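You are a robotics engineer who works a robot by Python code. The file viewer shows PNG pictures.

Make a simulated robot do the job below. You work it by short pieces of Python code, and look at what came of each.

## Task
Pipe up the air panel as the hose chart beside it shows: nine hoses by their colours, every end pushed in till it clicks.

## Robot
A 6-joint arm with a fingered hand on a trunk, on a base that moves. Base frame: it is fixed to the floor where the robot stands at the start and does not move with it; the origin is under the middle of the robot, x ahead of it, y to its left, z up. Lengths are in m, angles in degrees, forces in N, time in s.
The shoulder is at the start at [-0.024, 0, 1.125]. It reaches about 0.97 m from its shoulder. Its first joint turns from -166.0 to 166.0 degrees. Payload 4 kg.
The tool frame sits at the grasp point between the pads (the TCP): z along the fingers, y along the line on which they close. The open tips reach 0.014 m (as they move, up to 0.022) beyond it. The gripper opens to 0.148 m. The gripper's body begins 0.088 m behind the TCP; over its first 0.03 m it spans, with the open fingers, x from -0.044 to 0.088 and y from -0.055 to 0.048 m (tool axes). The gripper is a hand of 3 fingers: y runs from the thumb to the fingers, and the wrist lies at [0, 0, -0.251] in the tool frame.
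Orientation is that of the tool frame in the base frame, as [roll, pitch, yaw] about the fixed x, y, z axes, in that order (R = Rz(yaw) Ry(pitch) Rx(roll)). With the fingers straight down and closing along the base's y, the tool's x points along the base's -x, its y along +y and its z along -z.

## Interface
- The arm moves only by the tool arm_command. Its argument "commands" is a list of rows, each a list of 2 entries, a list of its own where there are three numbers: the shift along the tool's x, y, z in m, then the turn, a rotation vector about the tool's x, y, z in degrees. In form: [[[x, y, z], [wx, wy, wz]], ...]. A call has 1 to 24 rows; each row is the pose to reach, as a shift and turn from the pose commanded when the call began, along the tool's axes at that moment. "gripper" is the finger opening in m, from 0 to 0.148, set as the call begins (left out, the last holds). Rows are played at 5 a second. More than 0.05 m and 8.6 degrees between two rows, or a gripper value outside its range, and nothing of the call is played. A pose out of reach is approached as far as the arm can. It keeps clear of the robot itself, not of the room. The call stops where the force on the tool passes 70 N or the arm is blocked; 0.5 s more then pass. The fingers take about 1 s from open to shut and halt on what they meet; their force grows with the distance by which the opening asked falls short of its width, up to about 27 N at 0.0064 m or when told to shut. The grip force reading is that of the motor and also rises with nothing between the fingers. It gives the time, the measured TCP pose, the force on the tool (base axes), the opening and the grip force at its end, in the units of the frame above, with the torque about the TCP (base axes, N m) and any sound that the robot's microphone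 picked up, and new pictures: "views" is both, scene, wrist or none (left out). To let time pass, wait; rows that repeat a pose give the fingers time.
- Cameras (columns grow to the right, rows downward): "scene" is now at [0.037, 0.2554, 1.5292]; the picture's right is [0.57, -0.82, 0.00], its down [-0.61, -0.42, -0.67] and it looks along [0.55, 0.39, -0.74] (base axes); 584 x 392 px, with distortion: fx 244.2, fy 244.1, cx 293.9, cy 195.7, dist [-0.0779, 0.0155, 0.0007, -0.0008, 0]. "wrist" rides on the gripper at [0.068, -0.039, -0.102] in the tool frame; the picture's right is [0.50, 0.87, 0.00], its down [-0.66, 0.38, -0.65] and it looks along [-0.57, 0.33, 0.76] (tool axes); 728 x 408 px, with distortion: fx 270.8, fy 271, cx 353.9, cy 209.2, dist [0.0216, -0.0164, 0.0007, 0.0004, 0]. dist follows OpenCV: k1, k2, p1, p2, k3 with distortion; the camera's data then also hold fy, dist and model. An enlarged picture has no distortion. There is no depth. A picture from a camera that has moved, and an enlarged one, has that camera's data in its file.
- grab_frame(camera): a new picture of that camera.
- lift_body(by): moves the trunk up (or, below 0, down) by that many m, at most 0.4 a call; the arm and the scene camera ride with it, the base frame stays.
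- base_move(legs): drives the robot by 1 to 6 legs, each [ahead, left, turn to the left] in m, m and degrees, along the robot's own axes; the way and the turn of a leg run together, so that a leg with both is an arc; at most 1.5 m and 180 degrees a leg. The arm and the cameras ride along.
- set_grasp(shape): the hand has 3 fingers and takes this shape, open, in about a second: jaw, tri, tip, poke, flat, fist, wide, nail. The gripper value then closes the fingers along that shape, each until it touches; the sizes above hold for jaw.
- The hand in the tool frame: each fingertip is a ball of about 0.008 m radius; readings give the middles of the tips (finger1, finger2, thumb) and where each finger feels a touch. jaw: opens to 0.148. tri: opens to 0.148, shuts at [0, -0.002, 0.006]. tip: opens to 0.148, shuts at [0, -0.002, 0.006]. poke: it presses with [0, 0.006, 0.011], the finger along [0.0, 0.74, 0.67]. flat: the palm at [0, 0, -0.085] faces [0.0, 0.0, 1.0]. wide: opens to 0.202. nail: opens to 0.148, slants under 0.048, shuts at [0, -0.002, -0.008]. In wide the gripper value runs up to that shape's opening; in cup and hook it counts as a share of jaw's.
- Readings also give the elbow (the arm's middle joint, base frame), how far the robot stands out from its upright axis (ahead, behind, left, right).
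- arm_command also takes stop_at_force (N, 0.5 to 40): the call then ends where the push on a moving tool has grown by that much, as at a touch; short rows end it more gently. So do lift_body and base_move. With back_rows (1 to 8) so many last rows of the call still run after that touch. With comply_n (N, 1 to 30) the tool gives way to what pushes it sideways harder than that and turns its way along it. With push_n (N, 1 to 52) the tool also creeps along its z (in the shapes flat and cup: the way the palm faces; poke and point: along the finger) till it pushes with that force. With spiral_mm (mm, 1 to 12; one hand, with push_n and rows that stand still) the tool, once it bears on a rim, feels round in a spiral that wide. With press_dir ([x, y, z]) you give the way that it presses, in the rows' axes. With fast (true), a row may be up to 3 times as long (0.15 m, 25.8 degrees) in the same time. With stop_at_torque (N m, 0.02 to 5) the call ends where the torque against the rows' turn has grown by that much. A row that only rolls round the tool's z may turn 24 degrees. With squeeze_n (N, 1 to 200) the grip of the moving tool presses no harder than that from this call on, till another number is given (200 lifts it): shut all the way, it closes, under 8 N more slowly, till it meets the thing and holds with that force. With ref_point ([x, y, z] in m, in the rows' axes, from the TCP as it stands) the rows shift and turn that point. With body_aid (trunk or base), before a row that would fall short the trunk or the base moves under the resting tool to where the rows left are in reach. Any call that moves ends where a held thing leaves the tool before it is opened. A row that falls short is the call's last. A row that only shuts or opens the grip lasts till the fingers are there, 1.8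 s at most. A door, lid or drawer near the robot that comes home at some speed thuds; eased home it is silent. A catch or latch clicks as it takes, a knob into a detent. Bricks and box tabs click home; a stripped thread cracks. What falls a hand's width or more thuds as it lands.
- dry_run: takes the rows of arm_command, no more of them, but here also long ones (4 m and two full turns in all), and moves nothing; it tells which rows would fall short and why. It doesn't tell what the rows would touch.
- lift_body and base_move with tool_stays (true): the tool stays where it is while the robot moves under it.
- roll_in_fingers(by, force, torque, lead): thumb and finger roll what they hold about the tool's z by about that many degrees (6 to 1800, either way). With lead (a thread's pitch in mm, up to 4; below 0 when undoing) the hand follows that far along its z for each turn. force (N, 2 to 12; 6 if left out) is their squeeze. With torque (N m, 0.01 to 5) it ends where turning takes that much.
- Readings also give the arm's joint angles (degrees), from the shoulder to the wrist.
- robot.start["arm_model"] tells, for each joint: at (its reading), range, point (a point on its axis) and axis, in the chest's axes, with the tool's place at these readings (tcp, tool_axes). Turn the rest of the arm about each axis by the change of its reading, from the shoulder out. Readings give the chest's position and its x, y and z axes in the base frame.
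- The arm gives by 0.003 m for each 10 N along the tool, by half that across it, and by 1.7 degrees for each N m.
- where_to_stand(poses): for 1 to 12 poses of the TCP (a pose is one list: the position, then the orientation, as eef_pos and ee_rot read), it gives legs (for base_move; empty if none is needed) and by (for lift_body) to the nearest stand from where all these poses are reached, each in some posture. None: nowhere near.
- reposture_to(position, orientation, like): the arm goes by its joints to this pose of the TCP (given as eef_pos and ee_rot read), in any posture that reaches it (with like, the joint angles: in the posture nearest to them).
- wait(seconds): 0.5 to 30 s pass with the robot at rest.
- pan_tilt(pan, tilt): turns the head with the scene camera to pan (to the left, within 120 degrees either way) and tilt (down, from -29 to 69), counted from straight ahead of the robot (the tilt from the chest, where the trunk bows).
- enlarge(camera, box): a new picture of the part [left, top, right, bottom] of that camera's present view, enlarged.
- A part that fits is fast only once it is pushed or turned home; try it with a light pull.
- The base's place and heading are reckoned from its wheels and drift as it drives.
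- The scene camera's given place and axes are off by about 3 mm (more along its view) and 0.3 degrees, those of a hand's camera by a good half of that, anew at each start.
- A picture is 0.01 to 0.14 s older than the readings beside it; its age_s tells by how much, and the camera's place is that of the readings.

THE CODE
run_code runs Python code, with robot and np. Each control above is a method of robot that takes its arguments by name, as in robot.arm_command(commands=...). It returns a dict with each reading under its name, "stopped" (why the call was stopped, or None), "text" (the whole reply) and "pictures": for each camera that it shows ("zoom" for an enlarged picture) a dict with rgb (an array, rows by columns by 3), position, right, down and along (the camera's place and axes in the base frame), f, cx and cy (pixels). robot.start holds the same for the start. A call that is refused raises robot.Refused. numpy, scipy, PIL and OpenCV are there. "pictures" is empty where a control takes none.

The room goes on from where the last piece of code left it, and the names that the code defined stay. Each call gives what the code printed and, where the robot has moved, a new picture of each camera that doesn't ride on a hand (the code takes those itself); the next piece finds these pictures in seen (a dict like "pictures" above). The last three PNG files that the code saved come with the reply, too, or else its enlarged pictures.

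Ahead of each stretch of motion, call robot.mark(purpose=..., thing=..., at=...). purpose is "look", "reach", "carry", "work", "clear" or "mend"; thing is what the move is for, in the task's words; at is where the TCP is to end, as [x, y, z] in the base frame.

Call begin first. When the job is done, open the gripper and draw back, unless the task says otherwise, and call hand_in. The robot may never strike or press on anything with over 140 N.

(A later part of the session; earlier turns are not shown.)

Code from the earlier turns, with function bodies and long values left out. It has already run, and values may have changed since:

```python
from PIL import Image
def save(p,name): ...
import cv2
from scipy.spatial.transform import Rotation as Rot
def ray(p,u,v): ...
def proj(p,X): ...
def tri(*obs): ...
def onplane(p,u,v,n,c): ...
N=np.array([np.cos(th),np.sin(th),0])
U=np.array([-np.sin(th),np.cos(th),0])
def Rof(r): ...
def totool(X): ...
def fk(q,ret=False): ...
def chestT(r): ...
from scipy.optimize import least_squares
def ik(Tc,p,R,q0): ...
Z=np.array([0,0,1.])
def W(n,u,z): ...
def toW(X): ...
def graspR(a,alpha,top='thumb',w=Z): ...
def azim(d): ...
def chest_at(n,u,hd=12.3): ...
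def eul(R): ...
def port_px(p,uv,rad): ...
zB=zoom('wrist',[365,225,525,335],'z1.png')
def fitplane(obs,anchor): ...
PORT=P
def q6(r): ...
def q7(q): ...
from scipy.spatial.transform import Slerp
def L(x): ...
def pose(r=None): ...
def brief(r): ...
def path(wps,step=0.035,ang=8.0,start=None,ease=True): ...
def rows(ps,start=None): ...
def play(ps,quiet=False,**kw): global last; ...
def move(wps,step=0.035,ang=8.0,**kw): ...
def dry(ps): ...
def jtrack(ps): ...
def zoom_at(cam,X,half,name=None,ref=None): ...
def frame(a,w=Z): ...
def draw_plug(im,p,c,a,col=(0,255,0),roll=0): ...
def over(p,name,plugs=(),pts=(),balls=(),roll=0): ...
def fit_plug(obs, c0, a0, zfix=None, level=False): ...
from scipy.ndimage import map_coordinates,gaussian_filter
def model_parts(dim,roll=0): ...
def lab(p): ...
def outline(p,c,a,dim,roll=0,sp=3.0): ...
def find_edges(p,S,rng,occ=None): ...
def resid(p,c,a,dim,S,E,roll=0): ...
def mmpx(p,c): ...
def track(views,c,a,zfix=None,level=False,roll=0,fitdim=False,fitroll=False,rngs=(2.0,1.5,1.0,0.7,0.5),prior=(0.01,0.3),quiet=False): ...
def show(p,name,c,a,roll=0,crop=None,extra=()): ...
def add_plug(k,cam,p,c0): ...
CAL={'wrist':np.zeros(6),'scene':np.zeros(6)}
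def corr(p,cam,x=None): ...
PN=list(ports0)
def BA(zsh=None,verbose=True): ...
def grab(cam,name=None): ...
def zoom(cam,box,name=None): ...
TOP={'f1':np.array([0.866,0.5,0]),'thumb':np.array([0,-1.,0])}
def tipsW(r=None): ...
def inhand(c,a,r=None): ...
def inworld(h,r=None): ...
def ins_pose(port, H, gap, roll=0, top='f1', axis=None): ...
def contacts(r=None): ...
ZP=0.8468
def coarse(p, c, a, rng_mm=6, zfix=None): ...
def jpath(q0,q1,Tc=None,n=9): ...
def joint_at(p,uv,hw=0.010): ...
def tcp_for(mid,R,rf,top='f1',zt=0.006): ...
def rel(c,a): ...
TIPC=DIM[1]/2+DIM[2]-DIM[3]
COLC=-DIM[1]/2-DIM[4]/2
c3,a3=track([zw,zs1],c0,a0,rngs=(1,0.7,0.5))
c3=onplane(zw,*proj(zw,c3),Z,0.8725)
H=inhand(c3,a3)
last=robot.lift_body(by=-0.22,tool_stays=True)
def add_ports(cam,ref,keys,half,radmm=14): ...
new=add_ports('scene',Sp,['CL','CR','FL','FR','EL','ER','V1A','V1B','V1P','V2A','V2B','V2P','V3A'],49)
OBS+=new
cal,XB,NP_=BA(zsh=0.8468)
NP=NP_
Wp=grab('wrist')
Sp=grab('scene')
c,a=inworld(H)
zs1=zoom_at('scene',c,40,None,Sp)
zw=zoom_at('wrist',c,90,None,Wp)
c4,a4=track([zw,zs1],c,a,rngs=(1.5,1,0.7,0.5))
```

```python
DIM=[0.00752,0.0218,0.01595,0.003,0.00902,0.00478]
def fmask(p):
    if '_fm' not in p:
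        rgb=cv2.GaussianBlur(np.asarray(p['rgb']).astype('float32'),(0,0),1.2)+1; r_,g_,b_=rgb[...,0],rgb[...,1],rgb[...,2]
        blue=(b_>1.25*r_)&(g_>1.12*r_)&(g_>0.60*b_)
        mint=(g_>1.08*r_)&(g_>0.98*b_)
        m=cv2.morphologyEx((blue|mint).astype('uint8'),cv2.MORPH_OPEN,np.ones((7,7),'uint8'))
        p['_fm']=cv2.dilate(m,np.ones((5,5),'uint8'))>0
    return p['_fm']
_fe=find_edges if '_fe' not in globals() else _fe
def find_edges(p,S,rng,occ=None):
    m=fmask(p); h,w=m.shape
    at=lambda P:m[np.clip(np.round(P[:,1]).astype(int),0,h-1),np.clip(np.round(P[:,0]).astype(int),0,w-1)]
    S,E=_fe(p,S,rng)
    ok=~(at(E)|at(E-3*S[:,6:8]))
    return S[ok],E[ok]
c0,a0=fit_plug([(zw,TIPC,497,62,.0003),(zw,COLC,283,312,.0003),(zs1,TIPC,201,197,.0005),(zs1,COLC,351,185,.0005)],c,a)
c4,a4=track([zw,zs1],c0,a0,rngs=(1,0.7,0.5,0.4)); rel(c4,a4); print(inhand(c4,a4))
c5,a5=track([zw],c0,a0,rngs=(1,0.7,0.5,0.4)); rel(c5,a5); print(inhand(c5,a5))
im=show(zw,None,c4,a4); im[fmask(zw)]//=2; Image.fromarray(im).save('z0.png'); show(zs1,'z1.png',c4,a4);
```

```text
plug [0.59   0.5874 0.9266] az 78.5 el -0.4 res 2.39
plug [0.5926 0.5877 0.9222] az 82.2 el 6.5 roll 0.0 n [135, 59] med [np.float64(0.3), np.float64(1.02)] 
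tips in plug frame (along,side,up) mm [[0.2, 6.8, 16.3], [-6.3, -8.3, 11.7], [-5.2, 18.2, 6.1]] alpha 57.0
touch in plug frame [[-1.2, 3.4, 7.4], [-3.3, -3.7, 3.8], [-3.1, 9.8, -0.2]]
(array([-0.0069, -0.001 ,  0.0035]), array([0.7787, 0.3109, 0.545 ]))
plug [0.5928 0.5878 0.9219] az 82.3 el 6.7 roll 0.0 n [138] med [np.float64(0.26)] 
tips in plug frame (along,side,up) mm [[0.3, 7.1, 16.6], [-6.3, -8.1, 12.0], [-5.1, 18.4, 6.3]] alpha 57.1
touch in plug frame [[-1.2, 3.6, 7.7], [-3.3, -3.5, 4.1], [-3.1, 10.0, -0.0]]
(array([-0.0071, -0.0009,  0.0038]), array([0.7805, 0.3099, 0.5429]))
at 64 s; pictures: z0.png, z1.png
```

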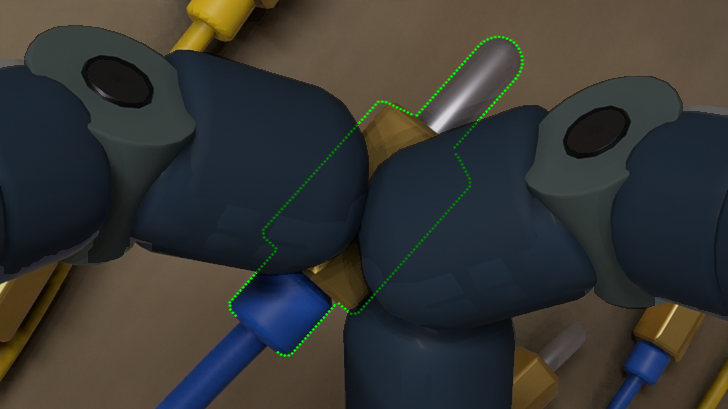

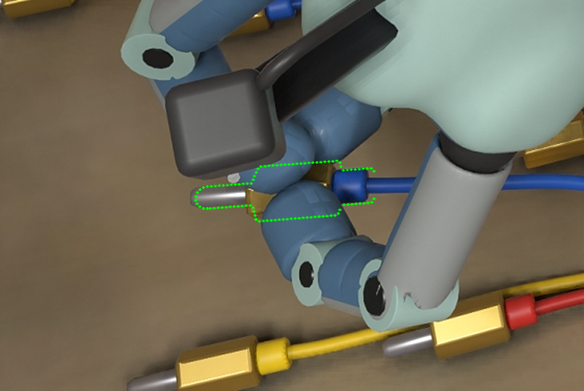

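```python
def touches(r=None):
    r=r or last; p_,R_=pose(r)
    return [p_+R_@np.array(t) for t in (r.get('touch') or []) if t is not None and not isinstance(t,str) and len(t)==3]
def track(views,c,a,zfix=None,level=False,roll=0,fitdim=False,fitroll=False,rngs=(2.0,1.5,1.0,0.7,0.5),prior=(0.01,0.3),quiet=False,tp=(),tsig=0.0003):
    dim=list(DIM); c_0,a_0=c.copy(),a.copy()
    for rg in rngs:
        D=[find_edges(p,outline(p,c,a,dim,roll),max(2.0,round(rg*mmpx(p,c)))) for p in views]
        a0,s0,w0=frame(a); c0=c; d0=np.array(dim); r0=roll
        def un(x):
            aa=a0+s0*x[3]*0.03+w0*x[4]*0.03
            return c0+x[:3]*1e-3,aa/np.linalg.norm(aa),(d0+x[6:]*1e-3 if fitdim else d0),(r0+x[5]*0.1 if fitroll else r0)
        def f(x):
            cc,aa,dd,rr=un(x); o=[resid(p,cc,aa,dd,S,E,rr) for p,(S,E) in zip(views,D) if len(S)]
            o=[np.sign(e)*np.sqrt(np.log1p((e/1.0)**2)) for e in o]
            ex=[(cc-c_0)/prior[0],(aa-a_0)/prior[1],x[5:]*0.1]
            if zfix is not None: ex.append([(cc[2]-zfix)/0.00003])
            if level: ex.append([aa[2]/0.001])
            for t in tp: ex.append([(np.linalg.norm(np.cross(t-cc,aa))-0.0067)/tsig])
            return np.concatenate(o+ex)
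        s=least_squares(f,np.zeros(12 if fitdim else 6),max_nfev=25); c,a,dim,roll=un(s.x)
    rs=[resid(p,c,a,dim,S,E,roll) for p,(S,E) in zip(views,D) if len(S)]
    if not quiet: print('plug',toW(c),'az',np.degrees(np.arctan2(a@U,a@N)).round(1),'el',np.degrees(np.arcsin(a[2])).round(1),'roll',np.degrees(roll).round(0),'n',[len(e) for e in rs],'med',[np.median(np.abs(e)).round(2) for e in rs], np.array(dim)*1000 if fitdim else '')
    track.D=D; track.roll=roll
    return c,a
for r0 in (0,0.26,0.52,-0.26):
    c4,a4=track([zw,zs1],c0,a0,rngs=(1,0.7,0.5,0.4),tp=touches(),fitroll=True,roll=r0); rel(c4,a4)
show(zw,'z0.png',c4,a4,track.roll); show(zs1,'z1.png',c4,a4,track.roll); print(inhand(c4,a4))
```

```text
plug [0.5916 0.5877 0.9237] az 80.2 el 3.7 roll 29.0 n [150, 60] med [np.float64(0.5), np.float64(0.86)] 
tips in plug frame (along,side,up) mm [[-0.6, 4.7, 15.3], [-6.2, -10.4, 9.5], [-6.0, 16.4, 5.6]] alpha 54.0
touch in plug frame [[-1.5, 1.7, 6.2], [-3.1, -5.2, 2.1], [-3.3, 8.5, -1.2]]
plug [0.5912 0.588  0.9242] az 78.2 el 0.8 roll 28.0 n [137, 64] med [np.float64(0.36), np.float64(0.96)] 
tips in plug frame (along,side,up) mm [[-1.7, 3.5, 15.0], [-6.5, -11.5, 8.2], [-7.2, 15.5, 5.5]] alpha 51.0
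touch in plug frame [[-2.1, 1.0, 5.7], [-3.3, -5.8, 1.2], [-3.9, 8.0, -1.4]]
plug [0.5913 0.588  0.9242] az 78.4 el 1.0 roll 31.0 n [138, 63] med [np.float64(0.39), np.float64(0.96)] 
tips in plug frame (along,side,up) mm [[-1.7, 3.6, 15.0], [-6.5, -11.4, 8.3], [-7.1, 15.5, 5.6]] alpha 51.2
touch in plug frame [[-2.1, 1.0, 5.7], [-3.3, -5.8, 1.3], [-3.8, 8.0, -1.4]]
plug [0.5917 0.5876 0.9235] az 80.8 el 4.6 roll -30.0 n [151, 60] med [np.float64(0.5), np.float64(0.78)] 
tips in plug frame (along,side,up) mm [[-0.2, 5.1, 15.4], [-6.1, -10.0, 10.0], [-5.7, 16.7, 5.5]] alpha 55.0
touch in plug frame [[-1.3, 2.0, 6.3], [-3.1, -5.0, 2.4], [-3.2, 8.6, -1.1]]
(array([-0.006 , -0.0014,  0.0022]), array([0.7529, 0.3225, 0.5736]))
at 64 s; pictures: z0.png, z1.png
```

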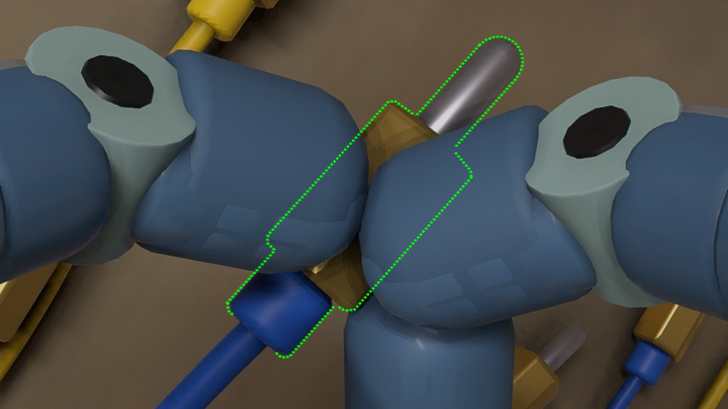

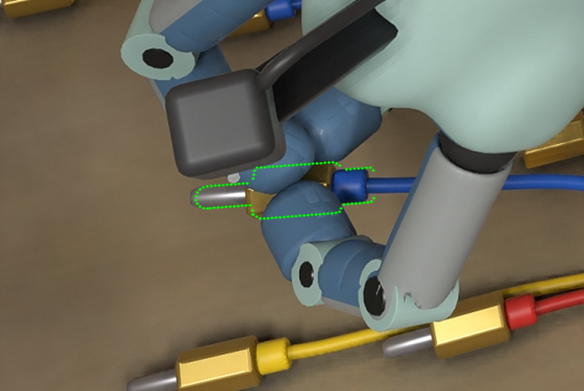

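```python
c4,a4=track([zw,zs1],c0,a0,rngs=(1,0.7,0.5,0.4),tp=touches(),fitroll=True,roll=0.5); H=inhand(c4,a4); ROLL=track.roll
def tilt_axis(deg,roll=0):
    w=Rot.from_rotvec(NP*np.radians(roll)).apply(Z); return NP*np.cos(np.radians(deg))+w*np.sin(np.radians(deg))
def ins_pose(port,H,gap,roll=0,tilt=0,top='f1'):
    # tip-sphere centre on the port's axis, its front 'gap' before the face; plug tilted nose toward the top finger by 'tilt'
    w0=Rot.from_rotvec(NP*np.radians(roll)).apply(Z); axis=tilt_axis(tilt,roll)
    at=H[1]; t=TOP[top]; wt=t-at*(t@at); wt/=np.linalg.norm(wt)
    w=w0-axis*(w0@axis); w/=np.linalg.norm(w)
    R=np.stack([axis,np.cross(w,axis),w],1)@np.stack([at,np.cross(wt,at),wt],1).T
    X=PORT[port] if isinstance(port,str) else port
    return X-NP*(gap+DIM[3])-axis*TIPC-R@H[0],R
TIPC=DIM[1]/2+DIM[2]-DIM[3]; COLC=-DIM[1]/2-DIM[4]/2
pe,Re=ins_pose('M1',H,0.02,roll=25,tilt=10); print(toW(pe),toW(Re[:,2]))
p_,R_=pose(); Rm=Slerp([0,1],Rot.from_matrix([R_,Re]))
ps=path([(W(0.70,0.53,0.975),Rm(0.75).as_matrix()),(pe,Re)],step=0.03,ang=7); jtrack(ps); dry(ps)
play(ps,gripper=0.0,squeeze_n=12); contacts()
Wp=grab('wrist','w.png'); c,a=inworld(H); zw=zoom_at('wrist',c+a*0.02,110,'z0.png',Wp); zs1=zoom_at('scene',c+a*0.02,49,'z1.png')
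```

```text
plug [0.5912 0.588  0.9242] az 78.3 el 0.9 roll 28.0 n [137, 63] med [np.float64(0.39), np.float64(0.93)] 
[0.7588 0.5    0.973 ] [ 0.7541  0.1933 -0.6276]
q min [-21.  -7. 104. -34.  11. -22.] max [-19.   1. 113.  47.  43. 122.] maxstep [ 0.  2.  3. 21.  4. 26.]
every row is in reach
fingertips at the last pose, as now bent (base frame): [[0.63, 0.647, 0.982], [0.628, 0.636, 0.969], [0.623, 0.661, 0.977]]
t 66.9 tcp(W) [0.7587 0.5003 0.9701] F(W) [ 0.3 -0.3  0. ] M [0.01, 0.01, 0.01] w 0.0061 grip 5.8 q [-20.9   1.  103.9 -34.2  13.6 121.6] stop None
    fingertips: [[-0.0001, 0.0005, -0.0118], [-0.0118, 0.0092, -0.0059], [0.0001, -0.014, -0.008]]
    touch: [-, [-0.01, 0.0026, -0.0005], [-0.0035, -0.0091, -0.001]]
    joints allow a turn about the tool's z of: [50.0, -290.0]
tips [[0.7499, 0.4975, 0.9775], [0.7496, 0.4881, 0.9649], [0.749, 0.5122, 0.9749]]
  touch [0.753  0.4958 0.9627] rel [ 3.4  7.7 -2.2]
  touch [0.7534 0.5082 0.9678] rel [ 4.4 -4.1 -7.1]
at 67 s; pictures: scene, w.png, z0.png, z1.png
```

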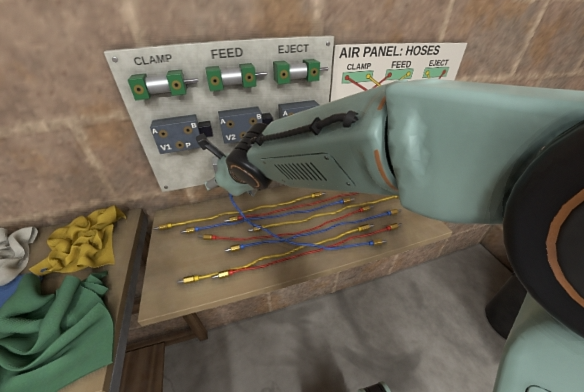

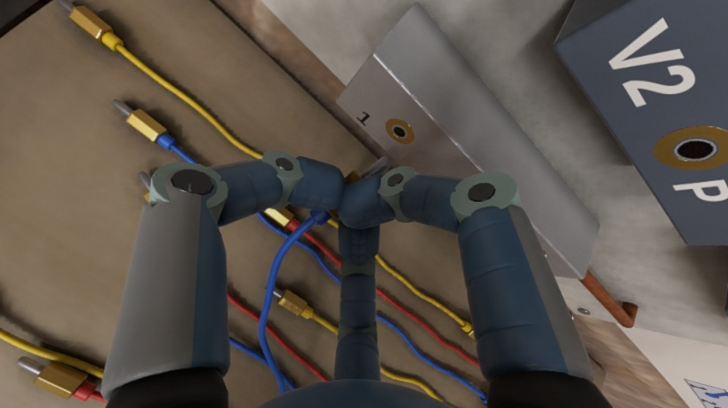

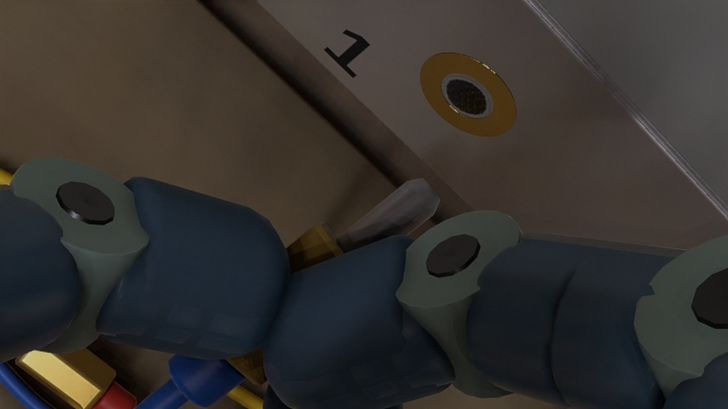

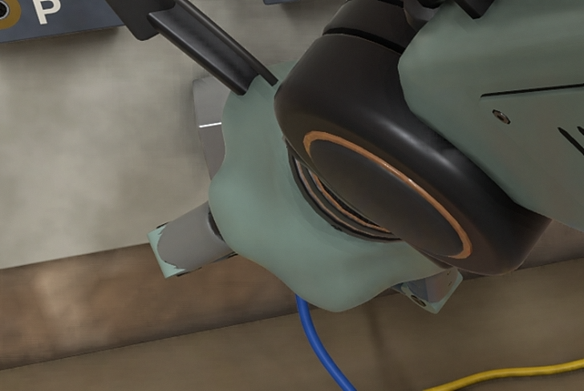

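```python
def fit_plug(obs,c0,a0,zfix=None,level=False,tp=()):
    a0,s0,w0=frame(a0)
    def un(x): a=a0+s0*x[3]+w0*x[4]; return c0+x[:3],a/np.linalg.norm(a)
    def f(x):
        c,a=un(x);o_=[]
        for p,off,u,v,sg in obs:
            o,d=ray(p,u,v);e=c+a*off-o;o_+=list((e-d*(e@d))/sg)
        if zfix is not None:o_.append((c[2]-zfix)/0.0002)
        if level:o_.append(a[2]/0.005)
        for t in tp: o_.append((np.linalg.norm(np.cross(t-c,a))-0.0067)/0.0007)
        if len(tp)==2: o_.append(np.linalg.norm(np.cross((tp[0]+tp[1])/2-c,a))/0.001)
        return np.r_[o_,x[:3]/0.05,x[3:]/0.5]
    s=least_squares(f,np.zeros(5));c,a=un(s.x)
    print('plug',toW(c),'az',np.degrees(np.arctan2(a@U,a@N)).round(1),'el',np.degrees(np.arcsin(a[2])).round(1),'res',np.abs(s.fun).max().round(2));return c,a
c0,a0=fit_plug([(zw,TIPC,418,199,.0003),(zw,COLC,207,368,.0003)],c,a,tp=touches()); rel(c0,a0)
c4,a4=track([zw],c0,a0,rngs=(1,0.7,0.5,0.4),tp=touches(),fitroll=True,roll=0.5); rel(c4,a4); show(zw,'z0.png',c4,a4,track.roll)
new=add_ports('wrist',Wp,['M1','V2P'],70)
```

```text
plug [0.7577 0.5001 0.9672] az -13.6 el 12.7 res 1.19
tips in plug frame (along,side,up) mm [[-4.6, -0.7, 12.3], [-5.5, -13.3, 2.9], [-9.4, 12.3, 6.6]] alpha 57.9
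touch in plug frame [[-4.5, -6.1, -1.9], [-5.8, 7.1, -0.2]]
plug [0.7572 0.5004 0.9677] az -13.9 el 13.5 roll 62.0 n [80] med [np.float64(0.5)] 
tips in plug frame (along,side,up) mm [[-4.0, -1.1, 11.9], [-5.0, -13.7, 2.5], [-8.9, 11.9, 6.3]] alpha 58.7
touch in plug frame [[-4.1, -6.4, -2.3], [-5.4, 6.8, -0.6]]
M1 wrist off mm [-0.2  3.2] dia 16.6 ratio 0.64
at 67 s; pictures: z0.png
```

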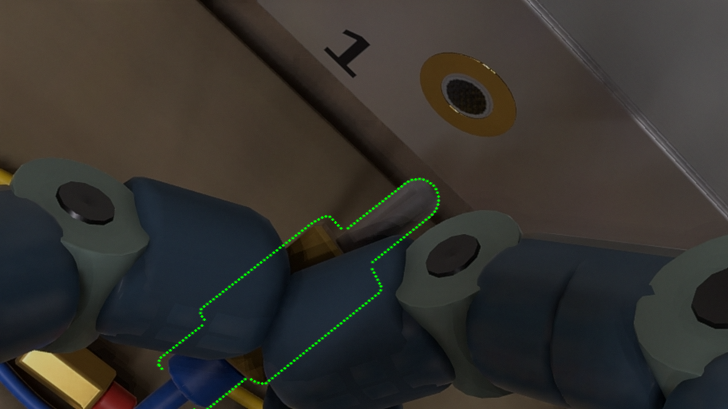

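```python
Wp=grab('wrist')
zM=zoom_at('wrist',PORT['M1'],61,None,Wp); eM=port_px(zM,proj(zM,PORT['M1'])+[0,30],150); print(eM,proj(zM,PORT['M1']))
zP=zoom('wrist',[608,115,728,183],'z1.png'); print(proj(zP,PORT['V2P']))
im=np.asarray(zP['rgb']).astype(float); m=(im.sum(2)<75).astype('uint8'); m=cv2.morphologyEx(m,cv2.MORPH_OPEN,np.ones((9,9),'uint8'))
cs,_=cv2.findContours(m,cv2.RETR_EXTERNAL,cv2.CHAIN_APPROX_NONE)
for c_ in cs:
    if len(c_)>100: print(cv2.fitEllipse(c_))
over(zM,'z0.png',pts=[PORT['M1']]); over(zP,'z1.png',pts=[PORT['V2P']]); print(mmpx(zP,PORT['V2P']),mmpx(zM,PORT['M1']))
print(toW(Wp['position']),toW(Wp['right']),toW(Wp['down']),toW(Wp['along']))
```

```text
(array([362.0461, 241.755 ]), (124.08553314208984, 194.99118041992188)) [364.5078 203.6823]
[580.1584 146.1871]
((505.8387145996094, 212.76065063476562), (98.20415496826172, 215.1791229248047), 85.27777099609375)
20.445759789624777 11.744073220891172
[0.7135 0.5278 1.0836] [ 0.5332 -0.7409  0.4083] [-0.7852 -0.6131 -0.0871] [ 0.3149 -0.2742 -0.9087]
at 67 s; pictures: z0.png, z1.png
```

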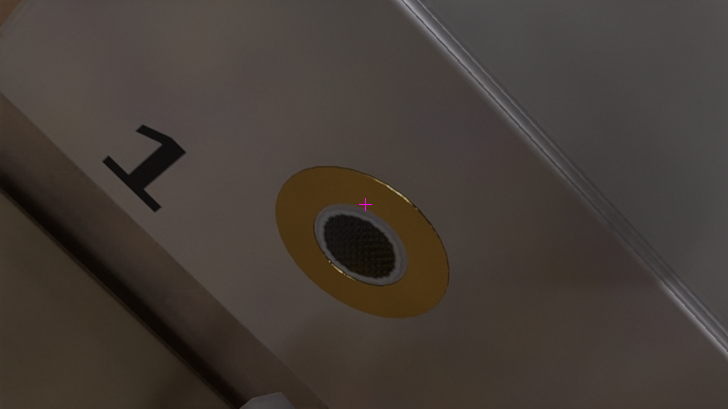

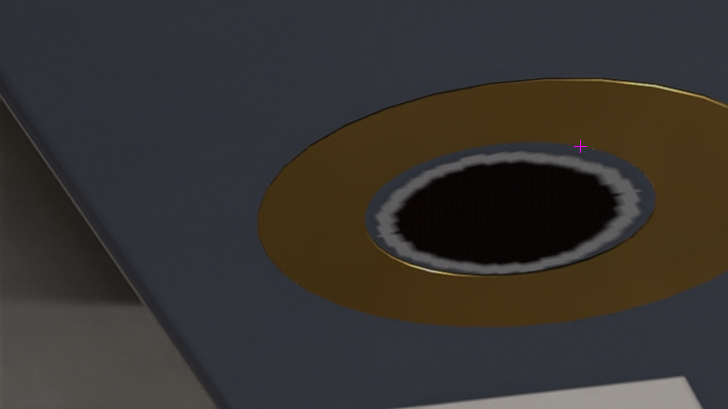

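```python
UP=np.cross(Z,NP)
def ring_pts(p,X,r0=0.0082,rng=0.0025,n=72):
    # outer edge of the brass ring, searched radially in the port plane
    l=lab(p); h,w=l.shape[:2]; out=[]; rs=np.linspace(r0-rng,r0+rng,61)
    for t in np.linspace(0,2*np.pi,n,endpoint=False):
        uv=proj(p,X+np.outer(rs,UP*np.cos(t)+Z*np.sin(t)))
        if uv.min()<2 or uv[:,0].max()>w-3 or uv[:,1].max()>h-3: continue
        b=map_coordinates(l[...,2],[uv[:,1],uv[:,0]],order=1); hi=b[:12].max(); lo=np.median(b[-8:])
        if hi<12 or hi-lo<8 or b[-8:].max()-b[-8:].min()>5: continue
        th_=(hi+lo)/2; j=np.where(b>th_)[0].max()
        if j>=59: continue
        f=(b[j]-th_)/(b[j]-b[j+1]); out.append(uv[j]*(1-f)+uv[j+1]*f)
    return np.array(out)
def ring_fit(views,d0=np.zeros(3),RR=None,sig=0.004,quiet=False):
    d=d0.copy(); rr=RR or RING
    for rng in (0.0035,0.002,0.0015):
        E=[(k,p,ring_pts(p,PORT[k]+d,rr,rng)) for k,p in views]; E=[e for e in E if len(e[2])>8]
        rays=[(k,p['position'],np.array([ray(p,*x)[1] for x in e])) for k,p,e in E]
        def f(x):
            o=[]
            for k,o_,D in rays:
                X=PORT[k]+x*1e-3; P=o_+D*(((X-o_)@NP)/(D@NP))[:,None]; o+=list((np.linalg.norm(P-X,axis=1)-rr)/0.0003)
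            return np.r_[o,(x*1e-3-d0)/sig]
        s=least_squares(f,d*1e3,loss='cauchy'); d=s.x*1e-3
    if not quiet: print('panel offset mm',(toW(d)*1e3).round(1),[(k,len(e)) for k,p,e in E],'rms',(0.3*np.sqrt(np.mean(s.fun[:-3]**2))).round(2))
    return d
# ring size from the head views
RS=[]
for k,cam,p,u,v in OBS:
    if cam=='scene' and k in PORT:
        q=corr(p,'scene'); e=ring_pts(q,PORT[k])
        if len(e)>50: RS.append(np.mean([np.linalg.norm(onplane(q,*x,NP,PORT[k]@NP)-PORT[k]) for x in e]))
print(np.mean(RS),np.std(RS),len(RS)); RING=float(np.mean(RS))
dM=onplane(zM,*eM[0],NP,PORT['M1']@NP-0.003)-PORT['M1']
d1=ring_fit([('M1',zM)],dM); d2=ring_fit([('V2P',zP)],dM); DP=ring_fit([('M1',zM),('V2P',zP)],dM)
```

```text
0.008429050679906952 2.6936402423957402e-05 34
panel offset mm [-1.4 -2.4 -2.4] [('M1', 72)] rms 0.03
panel offset mm [-1.7 -1.7 -2.7] [('V2P', 52)] rms 0.02
panel offset mm [-0.9 -2.5 -3. ] [('M1', 72), ('V2P', 52)] rms 0.09
at 67 s; pictures: none, as the robot has not moved
```

```python
H=inhand(c4,a4); ROLL=track.roll; DP=d1
pe,Re=ins_pose(PORT['M1']+DP,H,0.007,roll=0,tilt=16); print(toW(pe),toW(Re[:,2]))
ps=path([(pe,Re)],step=0.01,ang=6); jtrack(ps)
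play(ps+[ps[-1]]); contacts()
def look_ins(port,others=(),half=95,names=('z0.png',),roll=None):
    global Wp,zw,DP,H,ROLL
    Wp=grab('wrist'); c,a=inworld(H); zw=zoom_at('wrist',c+a*0.012,half,None,Wp)
    vs=[(k,zoom_at('wrist',PORT[k]+DP,61,None,Wp)) for k in (port,)+tuple(others)]
    DP=ring_fit(vs,DP)
    c,a=track([zw],c,a,rngs=(1.5,1,0.7,0.5,0.4),tp=touches(),fitroll=True,roll=ROLL); ROLL=track.roll; H=inhand(c,a); rel(c,a)
    e=c+a*TIPC-(PORT[port]+DP); print('tip gap',(-(e@NP)-DIM[3]).round(4),'left',(e@UP).round(4),'up',e[2].round(4))
    im=show(zw,None,c,a,ROLL)
    for t in np.linspace(0,6.28,40): 
        u,v=proj(zw,PORT[port]+DP+RING*(UP*np.cos(t)+Z*np.sin(t))); cv2.circle(im,(int(u),int(v)),1,(255,0,255),-1)
    Image.fromarray(im).save(names[0]); return c,a
c,a=look_ins('M1')
```

```text
[0.7702 0.4975 0.9649] [ 0.7331  0.1178 -0.6698]
q min [-22.   2.  99. -39.  14. 108.] max [-21.   4. 103. -35.  20. 121.] maxstep [0. 1. 1. 1. 2. 4.]
t 68.3 tcp(W) [0.7704 0.4968 0.966 ] F(W) [-0.7  0.4  0. ] M [-0.03, -0.01, 0.02] w 0.0062 grip 6.0 q [-22.4   3.7  99.2 -38.7  20.6 108.4] stop None
    fingertips: [[0.0006, -0.0001, -0.0121], [-0.0118, 0.0092, -0.0059], [0.0001, -0.014, -0.008]]
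    touch: [-, [-0.011, 0.0031, -0.0002], [-0.0037, -0.0088, -0.0011]]
    joints allow a turn about the tool's z of: [60.0, -280.0]
tips [[0.7618, 0.4957, 0.9744], [0.7634, 0.4824, 0.9645], [0.7589, 0.508, 0.9673]]
  touch [0.7655 0.4888 0.9595] rel [ 2.2  6.4 -5. ]
  touch [0.764  0.5025 0.9616] rel [ 5.1 -5.5 -5.7]
panel offset mm [-1.8 -1.3 -1.2] [('M1', 72)] rms 0.03
plug [0.7705 0.4959 0.9604] az -2.7 el 18.0 roll 67.0 n [90] med [np.float64(0.46)] 
tips in plug frame (along,side,up) mm [[-3.9, -1.1, 16.1], [-4.9, -14.0, 5.5], [-9.4, 11.3, 10.7]] alpha 60.7
touch in plug frame [[-4.7, -7.4, 0.4], [-6.1, 6.2, 3.5]]
tip gap 0.0052 left -0.0027 up -0.0026
at 68 s; pictures: scene, z0.png
```

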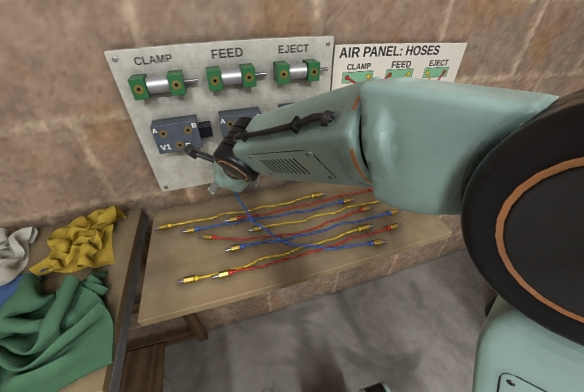

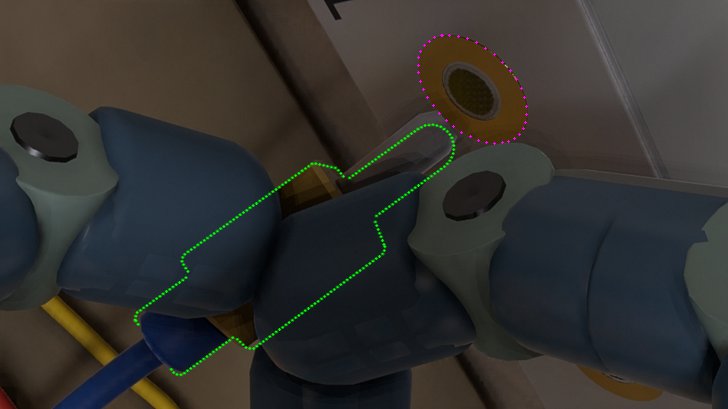

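```python
def bright(p,g=None):
    im=np.asarray(p['rgb']).astype(float); g=g or 200/np.percentile(im.mean(2),97); return np.clip(im*g,0,255).astype('uint8')
def show(p,name,c,a,roll=0,crop=None,extra=(),sp=7.0):
    im=np.ascontiguousarray(bright(p))
    for cc,aa in [(c,a)]+list(extra):
        for s in outline(p,cc,aa,DIM,roll,sp): cv2.circle(im,(int(round(s[4]*16)),int(round(s[5]*16))),10,(0,255,0),-1,cv2.LINE_AA,4)
    if name: Image.fromarray(im).save(name)
    return im
Hprev=(np.array(inhand(c4,a4,{'eef_pos':list(W(0.7587,0.5003,0.9701)),'ee_rot':list(eul(ins_pose('M1',H,0)[1]))})[0]),None)
c0,a0=fit_plug([(zw,TIPC,431,137,.0003),(zw,COLC,180,338,.0003)],c,a,tp=touches()); rel(c0,a0)
zt=zoom_at('wrist',c0+a0*0.024,45,None,Wp); show(zt,'z1.png',c0,a0,ROLL); show(zw,'z0.png',c0,a0,ROLL);
```

```text
plug [0.7685 0.4966 0.9622] az 6.4 el 28.7 res 1.17
tips in plug frame (along,side,up) mm [[-0.0, 3.6, 13.5], [-4.7, -11.7, 8.7], [-4.7, 14.2, 4.9]] alpha 70.5
touch in plug frame [[-4.6, -7.4, 1.5], [-3.5, 6.4, -0.4]]
at 68 s; pictures: z1.png, z0.png
```

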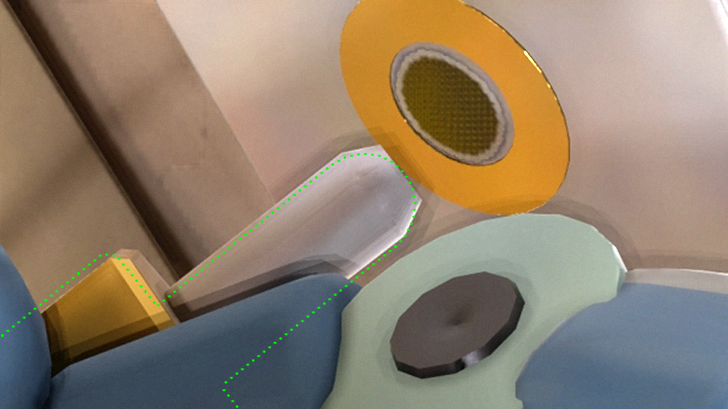

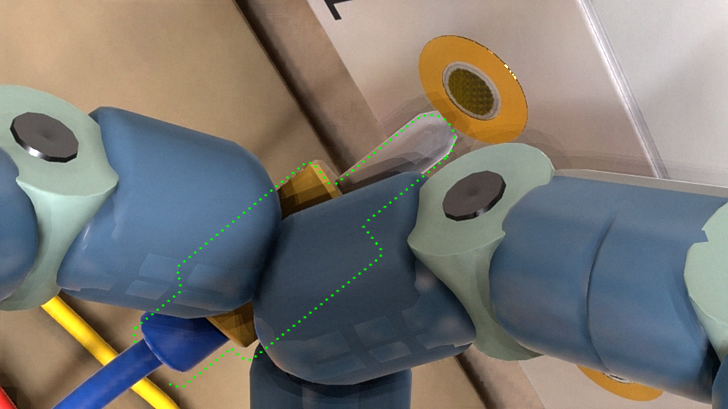

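```python
SIDE=np.array([-0.5,0.866,0])
def fit_hand(obs,c0,a0,ysig=0.04):
    tp=touches(); sd=pose()[1]@SIDE; a0,s0,w0=frame(a0)
    def un(x): a=a0+s0*x[3]+w0*x[4]; return c0+x[:3],a/np.linalg.norm(a)
    def f(x):
        c,a=un(x);o_=[]
        for p,off,u,v,sg in obs:
            o,d=ray(p,u,v);e=c+a*off-o;o_+=list((e-d*(e@d))/sg)
        for t in tp: o_.append((np.linalg.norm(np.cross(t-c,a))-0.0067)/0.0008)
        o_.append((a@sd)/ysig)
        return np.r_[o_,x[:3]/0.02,x[3:]/0.5]
    s=least_squares(f,np.zeros(5));c,a=un(s.x)
    print('plug',toW(c),'az',np.degrees(np.arctan2(a@U,a@N)).round(1),'el',np.degrees(np.arcsin(a[2])).round(1),'res',np.abs(s.fun).max().round(2));rel(c,a);return c,a
def tip_err(port,c,a):
    e=c+a*TIPC-(PORT[port]+DP); print('tip gap',(-(e@NP)-DIM[3]).round(4),'left',(e@UP).round(4),'up',e[2].round(4)); return e
c0,a0=fit_hand([(zt,TIPC,372,195,.0002),(zw,COLC,180,338,.0005)],c0,a0); tip_err('M1',c0,a0); H=inhand(c0,a0)
pe,Re=ins_pose(PORT['M1']+DP,H,0.0,roll=0,tilt=22); print(toW(pe),toW(Re[:,2]),toW(pose()[0]))
```

```text
plug [0.7692 0.4967 0.9625] az 4.6 el 25.1 res 1.87
tips in plug frame (along,side,up) mm [[-1.7, 2.1, 13.8], [-5.5, -12.7, 7.1], [-6.4, 13.4, 6.0]] alpha 67.0
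touch in plug frame [[-5.2, -7.7, 0.5], [-4.6, 6.3, 0.1]]
tip gap 0.0076 left 0.0009 up 0.0024
[0.7777 0.4981 0.9647] [ 0.704  -0.111  -0.7015] [0.7704 0.4968 0.966 ]
at 68 s; pictures: none, as the robot has not moved
```

```python
def ins_pose(port,H,gap,roll=0,tilt=0,top='f1'):
    w0=Rot.from_rotvec(NP*np.radians(roll)).apply(Z); axis=tilt_axis(tilt,roll)
    at=H[1]; st=SIDE-at*(SIDE@at); st/=np.linalg.norm(st); wt=np.cross(at,st)
    if wt@(TOP['f1']-np.array([0,0,1.]))<0: wt=-wt
    w=w0-axis*(w0@axis); w/=np.linalg.norm(w)
    R=np.stack([axis,np.cross(w,axis),w],1)@np.stack([at,np.cross(wt,at),wt],1).T
    X=PORT[port] if isinstance(port,str) else port
    return X-NP*(gap+DIM[3])-axis*TIPC-R@H[0],R
pe,Re=ins_pose(PORT['M1']+DP,H,0.004,roll=0,tilt=23); print(toW(pe),toW(Re[:,2]))
robot.mark(purpose='work',thing='blue hose end into manifold port 1',at=L(ins_pose(PORT['M1']+DP,H,-0.016)[0]))
ps=path([(pe,Re)],step=0.004,ang=4); play(ps,quiet=True)
play([(pe+NP*d,Re) for d in (0.002,0.004,0.006,0.008,0.010)],stop_at_force=1.5); contacts()
Wp=grab('wrist'); c,a=inworld(H); tip_err('M1',c,a); zt=zoom_at('wrist',c+a*0.024,45,None,Wp); show(zt,'z1.png',c,a,ROLL); zw=zoom_at('wrist',c+a*0.012,95,None,Wp); show(zw,'z0.png',c,a,ROLL);
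```

```text
[0.7738 0.4979 0.9644] [ 0.7192 -0.0218 -0.6945]
t 71.2 tcp(W) [0.7843 0.4991 0.9661] F(W) [-0.3 -0.4 -0.2] M [-0.06, 0.03, -0.01] w 0.0059 grip 8.3 q [-26.    8.2  92.3 -47.6  32.6 119.2] stop stopped in row 5: the force on the tool changed by as much as was asked; the commanded pose now lies on the row's line, as far along as the tool got
    fingertips: [[0.0001, 0.0001, -0.0127], [-0.0105, 0.0086, -0.0076], [0.0001, -0.014, -0.008]]
    touch: [-, [-0.0082, 0.0032, -0.0022], [-0.0034, -0.0089, -0.0008]]
    joints allow a turn about the tool's z of: [50.0, -290.0]
    stopped in row 5: the force on the tool changed by as much as was asked; the commanded pose now lies on the row's line, as far along as the tool got
tips [[0.7753, 0.4994, 0.975], [0.7749, 0.4868, 0.9678], [0.7744, 0.5117, 0.9669]]
  touch [0.7786 0.4925 0.9636] rel [ 3.7  5.7 -4.2]
  touch [0.7789 0.5054 0.9614] rel [ 4.5 -6.3 -5.4]
tip gap -0.0066 left 0.0012 up 0.0017
at 71 s; pictures: scene, z1.png, z0.png
```

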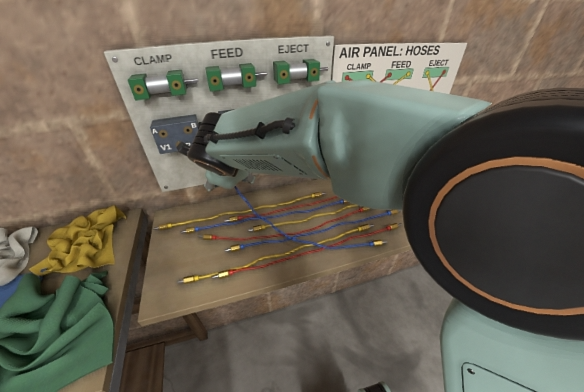

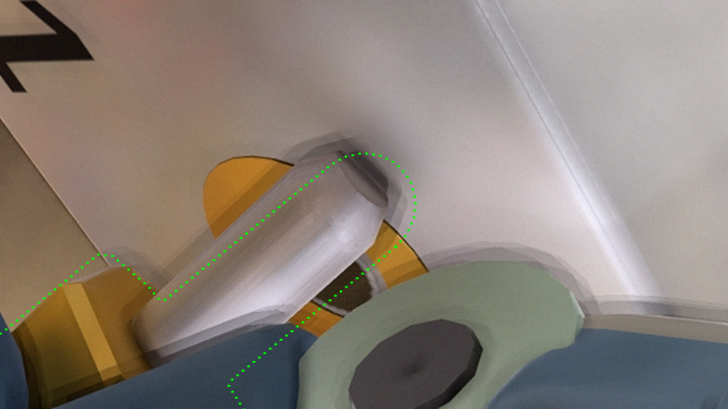

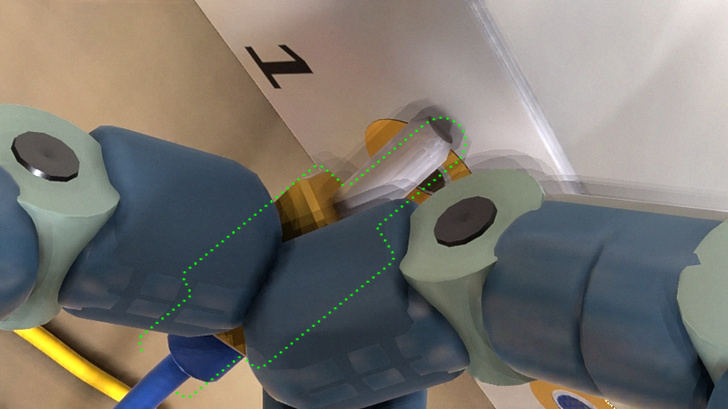

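```python
p_,R_=pose()
robot.mark(purpose='mend',thing='blue hose end, to grip it anew',at=L(W(0.64,0.68,0.855)))
Rl=graspR(azim(75),62,'f1'); Rm=Slerp([0,1],Rot.from_matrix([R_,Rl]))
ps=path([(p_-NP*0.03,R_),(W(0.70,0.58,0.95),Rm(0.5).as_matrix()),(W(0.655,0.66,0.92),Rl)],step=0.03,ang=7); jtrack(ps)
Sp=grab('scene'); zoom('scene',[140,185,400,310],'z0.png')
def topview(p,name,n0=0.52,n1=0.86,u0=-0.05,u1=0.76,z=0.844,res=0.0008,marks=()):
    nn,uu=np.meshgrid(np.arange(n1,n0,-res),np.arange(u1,u0,-res),indexing='ij')
    P=nn[...,None]*N+uu[...,None]*U+Z*z; uv=proj(p,P.reshape(-1,3)).reshape(*nn.shape,2).astype('float32')
    im=cv2.remap(np.asarray(p['rgb']).astype('uint8'),uv[...,0],uv[...,1],cv2.INTER_CUBIC)
    if name is None: return im
    return grid(im,name,n0,n1,u0,u1,res,marks)
def grid(im,name,n0,n1,u0,u1,res,marks=()):
    im=np.ascontiguousarray(im)
    for u in np.arange(np.ceil(u0*20)/20,u1,0.05):
        x=int((u1-u)/res); cv2.line(im,(x,0),(x,8),(255,255,255),1); cv2.putText(im,f'{u:.2f}',(x-14,20),0,0.35,(255,255,255),1)
    for n in np.arange(np.ceil(n0*20)/20,n1,0.05):
        y=int((n1-n)/res); cv2.line(im,(0,y),(8,y),(255,255,255),1); cv2.putText(im,f'{n:.2f}',(10,y+4),0,0.35,(255,255,255),1)
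    for X in marks:
        w=toW(X); cv2.drawMarker(im,(int((u1-w[1])/res),int((n1-w[0])/res)),(255,0,255),cv2.MARKER_CROSS,8,1)
    Image.fromarray(im).save(name); return im
def shelfmap(name='map.png',n0=0.52,n1=0.86,u0=-0.05,u1=0.76,res=0.0008,marks=()):
    Sp=grab('scene'); out=topview(Sp,None,n0,n1,u0,u1,res=res); us=np.linspace(u1,u0,5); ns=np.linspace(n1,n0,3)
    for i in range(4):
        for j in range(2):
            uv=proj(Sp,np.array([W(n,u,0.844) for n in ns[j:j+2] for u in us[i:i+2]])); lo=np.clip(uv.min(0)-2,0,[580,388]); hi=np.clip(uv.max(0)+2,4,[584,392])
            z=zoom('scene',[lo[0],lo[1],hi[0],hi[1]]); t=topview(z,None,n0,n1,u0,u1,res=res)
            y0,y1=[int(round((n1-n)/res)) for n in ns[j:j+2]]; x0,x1=[int(round((u1-u)/res)) for u in us[i:i+2]]
            out[y0:y1,x0:x1]=t[y0:y1,x0:x1]
    grid(out,name,n0,n1,u0,u1,res,marks)
shelfmap('z1.png')
```

```text
q min [-30.   1.  84. -50.  26.   4.] max [-27.  14. 101.  17.  52. 122.] maxstep [ 1.  3.  4.  9.  4. 13.]
at 71 s; pictures: z0.png, z1.png
```

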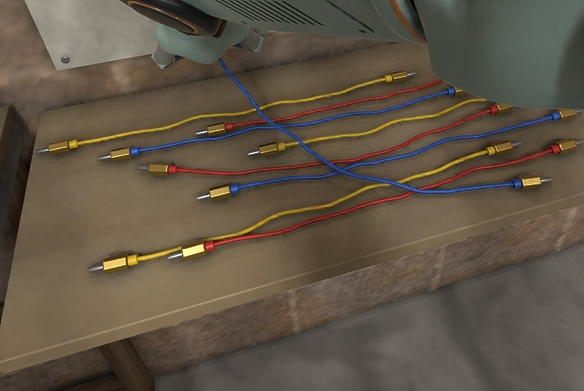

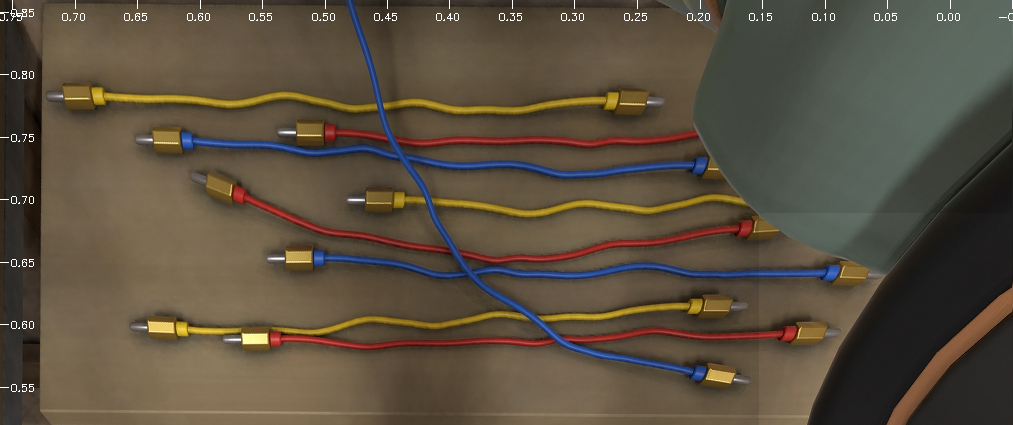

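```python
c,a=inworld(H)
at=np.sin(np.radians(82))*TOP['f1']+np.cos(np.radians(82))*np.array([0,0,1.]); pin=np.mean([np.array(t) for t in last['touch'] if t is not None and not isinstance(t,str) and len(t)==3],0)
H=(pin+0.005*at,at)
Rl=graspR(azim(72),76,'f1'); pl=W(0.655,0.603,0.849)-Rl@H[0]
p_,R_=pose(); Rm=Slerp([0,1],Rot.from_matrix([R_,Rl]))
ps=path([(p_-NP*0.035,R_),(W(0.69,0.56,0.94),Rm(0.55).as_matrix()),(pl+Z*0.02,Rl)],step=0.03,ang=7); jtrack(ps)
play(ps)
move([(pl-Z*0.002,Rl)],step=0.006,stop_at_force=2); contacts()
p_,R_=pose(); Rn=graspR(azim(72),52,'f1')
move([(p_+Z*0.004,R_),(p_+Z*0.025,Rn)],step=0.008,gripper=0.024); contacts()
Wp=grab('wrist','w.png'); zw=zoom_at('wrist',W(0.655,0.603,ZP),110,'z0.png',Wp); zs1=zoom_at('scene',W(0.655,0.603,ZP),49,'z1.png')
```

```text
q min [-29.   1.  84. -50.  31.  13.] max [-27.  17. 100.   4.  57. 122.] maxstep [ 1.  3.  4.  9.  3. 13.]
t 74.5 tcp(W) [0.6566 0.6057 0.8686] F(W) [0.  0.  0.1] M [-0.03, 0.0, -0.01] w 0.006 grip 5.1 q [-28.5  16.7  84.3   4.1  56.9  13.4] stop None
    fingertips: [[0.0004, 0.0008, -0.0121], [-0.0126, 0.009, -0.0073], [0.0001, -0.014, -0.008]]
    touch: [-, [-0.0093, 0.0034, 0.0], [-0.0036, -0.0091, -0.0006]]
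    joints allow a turn about the tool's z of: [160.0, -180.0]
t 76.1 tcp(W) [0.6536 0.6033 0.8518] F(W) [ 0.1 -0.1 -0.6] M [0.0, 0.02, 0.0] w 0.0059 grip 6.8 q [-28.3  17.2  86.2   4.5  54.5  12.4] stop stopped in row 5: the force on the tool changed by as much as was asked; the commanded pose now lies on the row's line, as far along as the tool got
    fingertips: [[-0.0001, -0.0003, -0.0126], [-0.011, 0.0092, -0.0072], [0.0001, -0.014, -0.008]]
    touch: [[-0.0038, -0.0017, -0.007], [-0.0084, 0.0031, -0.0007], [-0.003, -0.0087, -0.0009]]
    joints allow a turn about the tool's z of: [160.0, -180.0]
    stopped in row 5: the force on the tool changed by as much as was asked; the commanded pose now lies on the row's line, as far along as the tool got
tips [[0.6524, 0.6002, 0.864], [0.6644, 0.593, 0.8576], [0.6394, 0.5988, 0.8578]]
  touch [0.6523 0.5977 0.8576] rel [-0.1 -2.5 -6.4]
  touch [0.6584 0.5958 0.8511] rel [-6.   2.8 -6.5]
  touch [0.6458 0.5985 0.8509] rel [ 6.4 -0.3 -6.9]
t 77.5 tcp(W) [0.6546 0.6035 0.878 ] F(W) [0.6 0.1 0.6] M [0.0, 0.0, 0.03] w 0.024 grip 0.0 q [-19.4   9.4 100.9  40.6  40.8 -21.8] stop None
    fingertips: [[0.0167, 0.0096, -0.008], [-0.0169, 0.0098, -0.0079], [-0.0002, -0.0212, -0.0077]]
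    joints allow a turn about the tool's z of: [190.0, -150.0]
tips [[0.6578, 0.6134, 0.8961], [0.6668, 0.5863, 0.8783], [0.6331, 0.5966, 0.8775]]
at 78 s; pictures: scene, w.png, z0.png, z1.png
```

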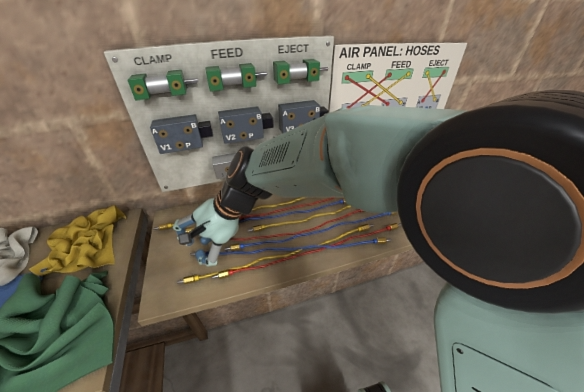

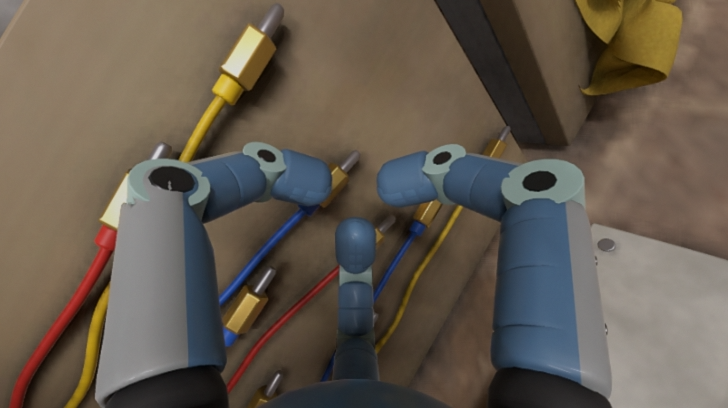

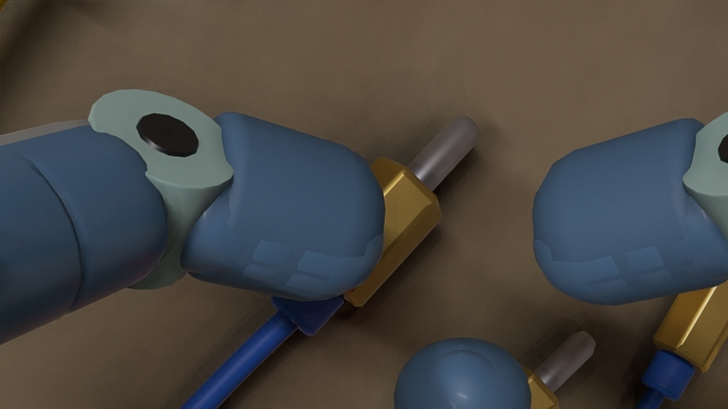

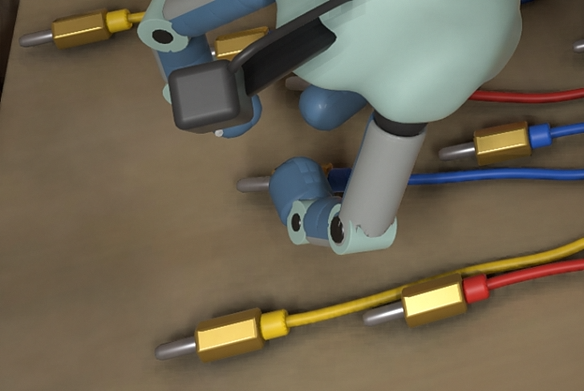

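```python
c1,a1=track([zw],coarse(zw,onplane(zw,378,230,Z,ZP),azim(72),4,ZP),azim(72),zfix=ZP,level=True,rngs=(2,1.5,1,0.7,0.5),fitroll=True); show(zw,'z0.png',c1,a1,track.roll); print(track.roll)
Rn=graspR(a1,51,'f1')
mid=c1-0.0196*a1; mid[2]=0.8465; pg=tcp_for(mid,Rn,0.019,zt=-0.008)
move([(pg+Z*0.014,Rn)],step=0.008,gripper=0.021,quiet=True)
t=tipsW(); m=(t[1]+t[2])/2; print(toW(mid-m)); p_,R_=pose()
move([(p_+mid-m,Rn)],step=0.005,stop_at_force=3); contacts()
Wp=grab('wrist'); zw=zoom_at('wrist',c1,110,None,Wp)
c1,a1=track([zw],c1,a1,zfix=ZP,level=True,rngs=(2,1.5,1,0.7,0.5),fitroll=True,roll=track.roll); show(zw,'z1.png',c1,a1,track.roll); rel(c1,a1)
```

```text
plug [0.6588 0.5996 0.8468] az 75.6 el -0.0 roll -9.0 n [151] med [np.float64(0.16)] 
-0.1495627213384698
[-0.     -0.0009 -0.0134]
t 80.1 tcp(W) [0.6568 0.5925 0.8491] F(W) [-0.5 -0.5  0.6] M [-0.02, 0.03, -0.01] w 0.0199 grip 0.1 q [-16.4  12.2 102.   47.4  42.2 -33.5] stop stopped in row 4: the force on the tool changed by as much as was asked; the commanded pose now lies on the row's line, as far along as the tool got
    fingertips: [[0.0155, 0.0092, -0.0087], [-0.0157, 0.0091, -0.0085], [0.0, -0.0175, -0.0076]]
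    touch: [-, -, [-0.0047, -0.0415, -0.0074]]
    joints allow a turn about the tool's z of: [200.0, -140.0]
    stopped in row 4: the force on the tool changed by as much as was asked; the commanded pose now lies on the row's line, as far along as the tool got
tips [[0.6592, 0.6007, 0.8672], [0.669, 0.5766, 0.8499], [0.6393, 0.585, 0.8496]]
  touch [0.6183 0.5776 0.8394] rel [-21.   -7.4 -10.2]
plug [0.6574 0.6003 0.8468] az 76.1 el 0.0 roll 0.0 n [175] med [np.float64(0.16)] 
tips in plug frame (along,side,up) mm [[0.8, -1.4, 20.4], [-20.2, -16.9, 3.4], [-19.2, 14.0, 2.6]] alpha 51.0
touch in plug frame [[-31.5, 32.4, -7.8]]
at 80 s; pictures: scene, z0.png, z1.png
```

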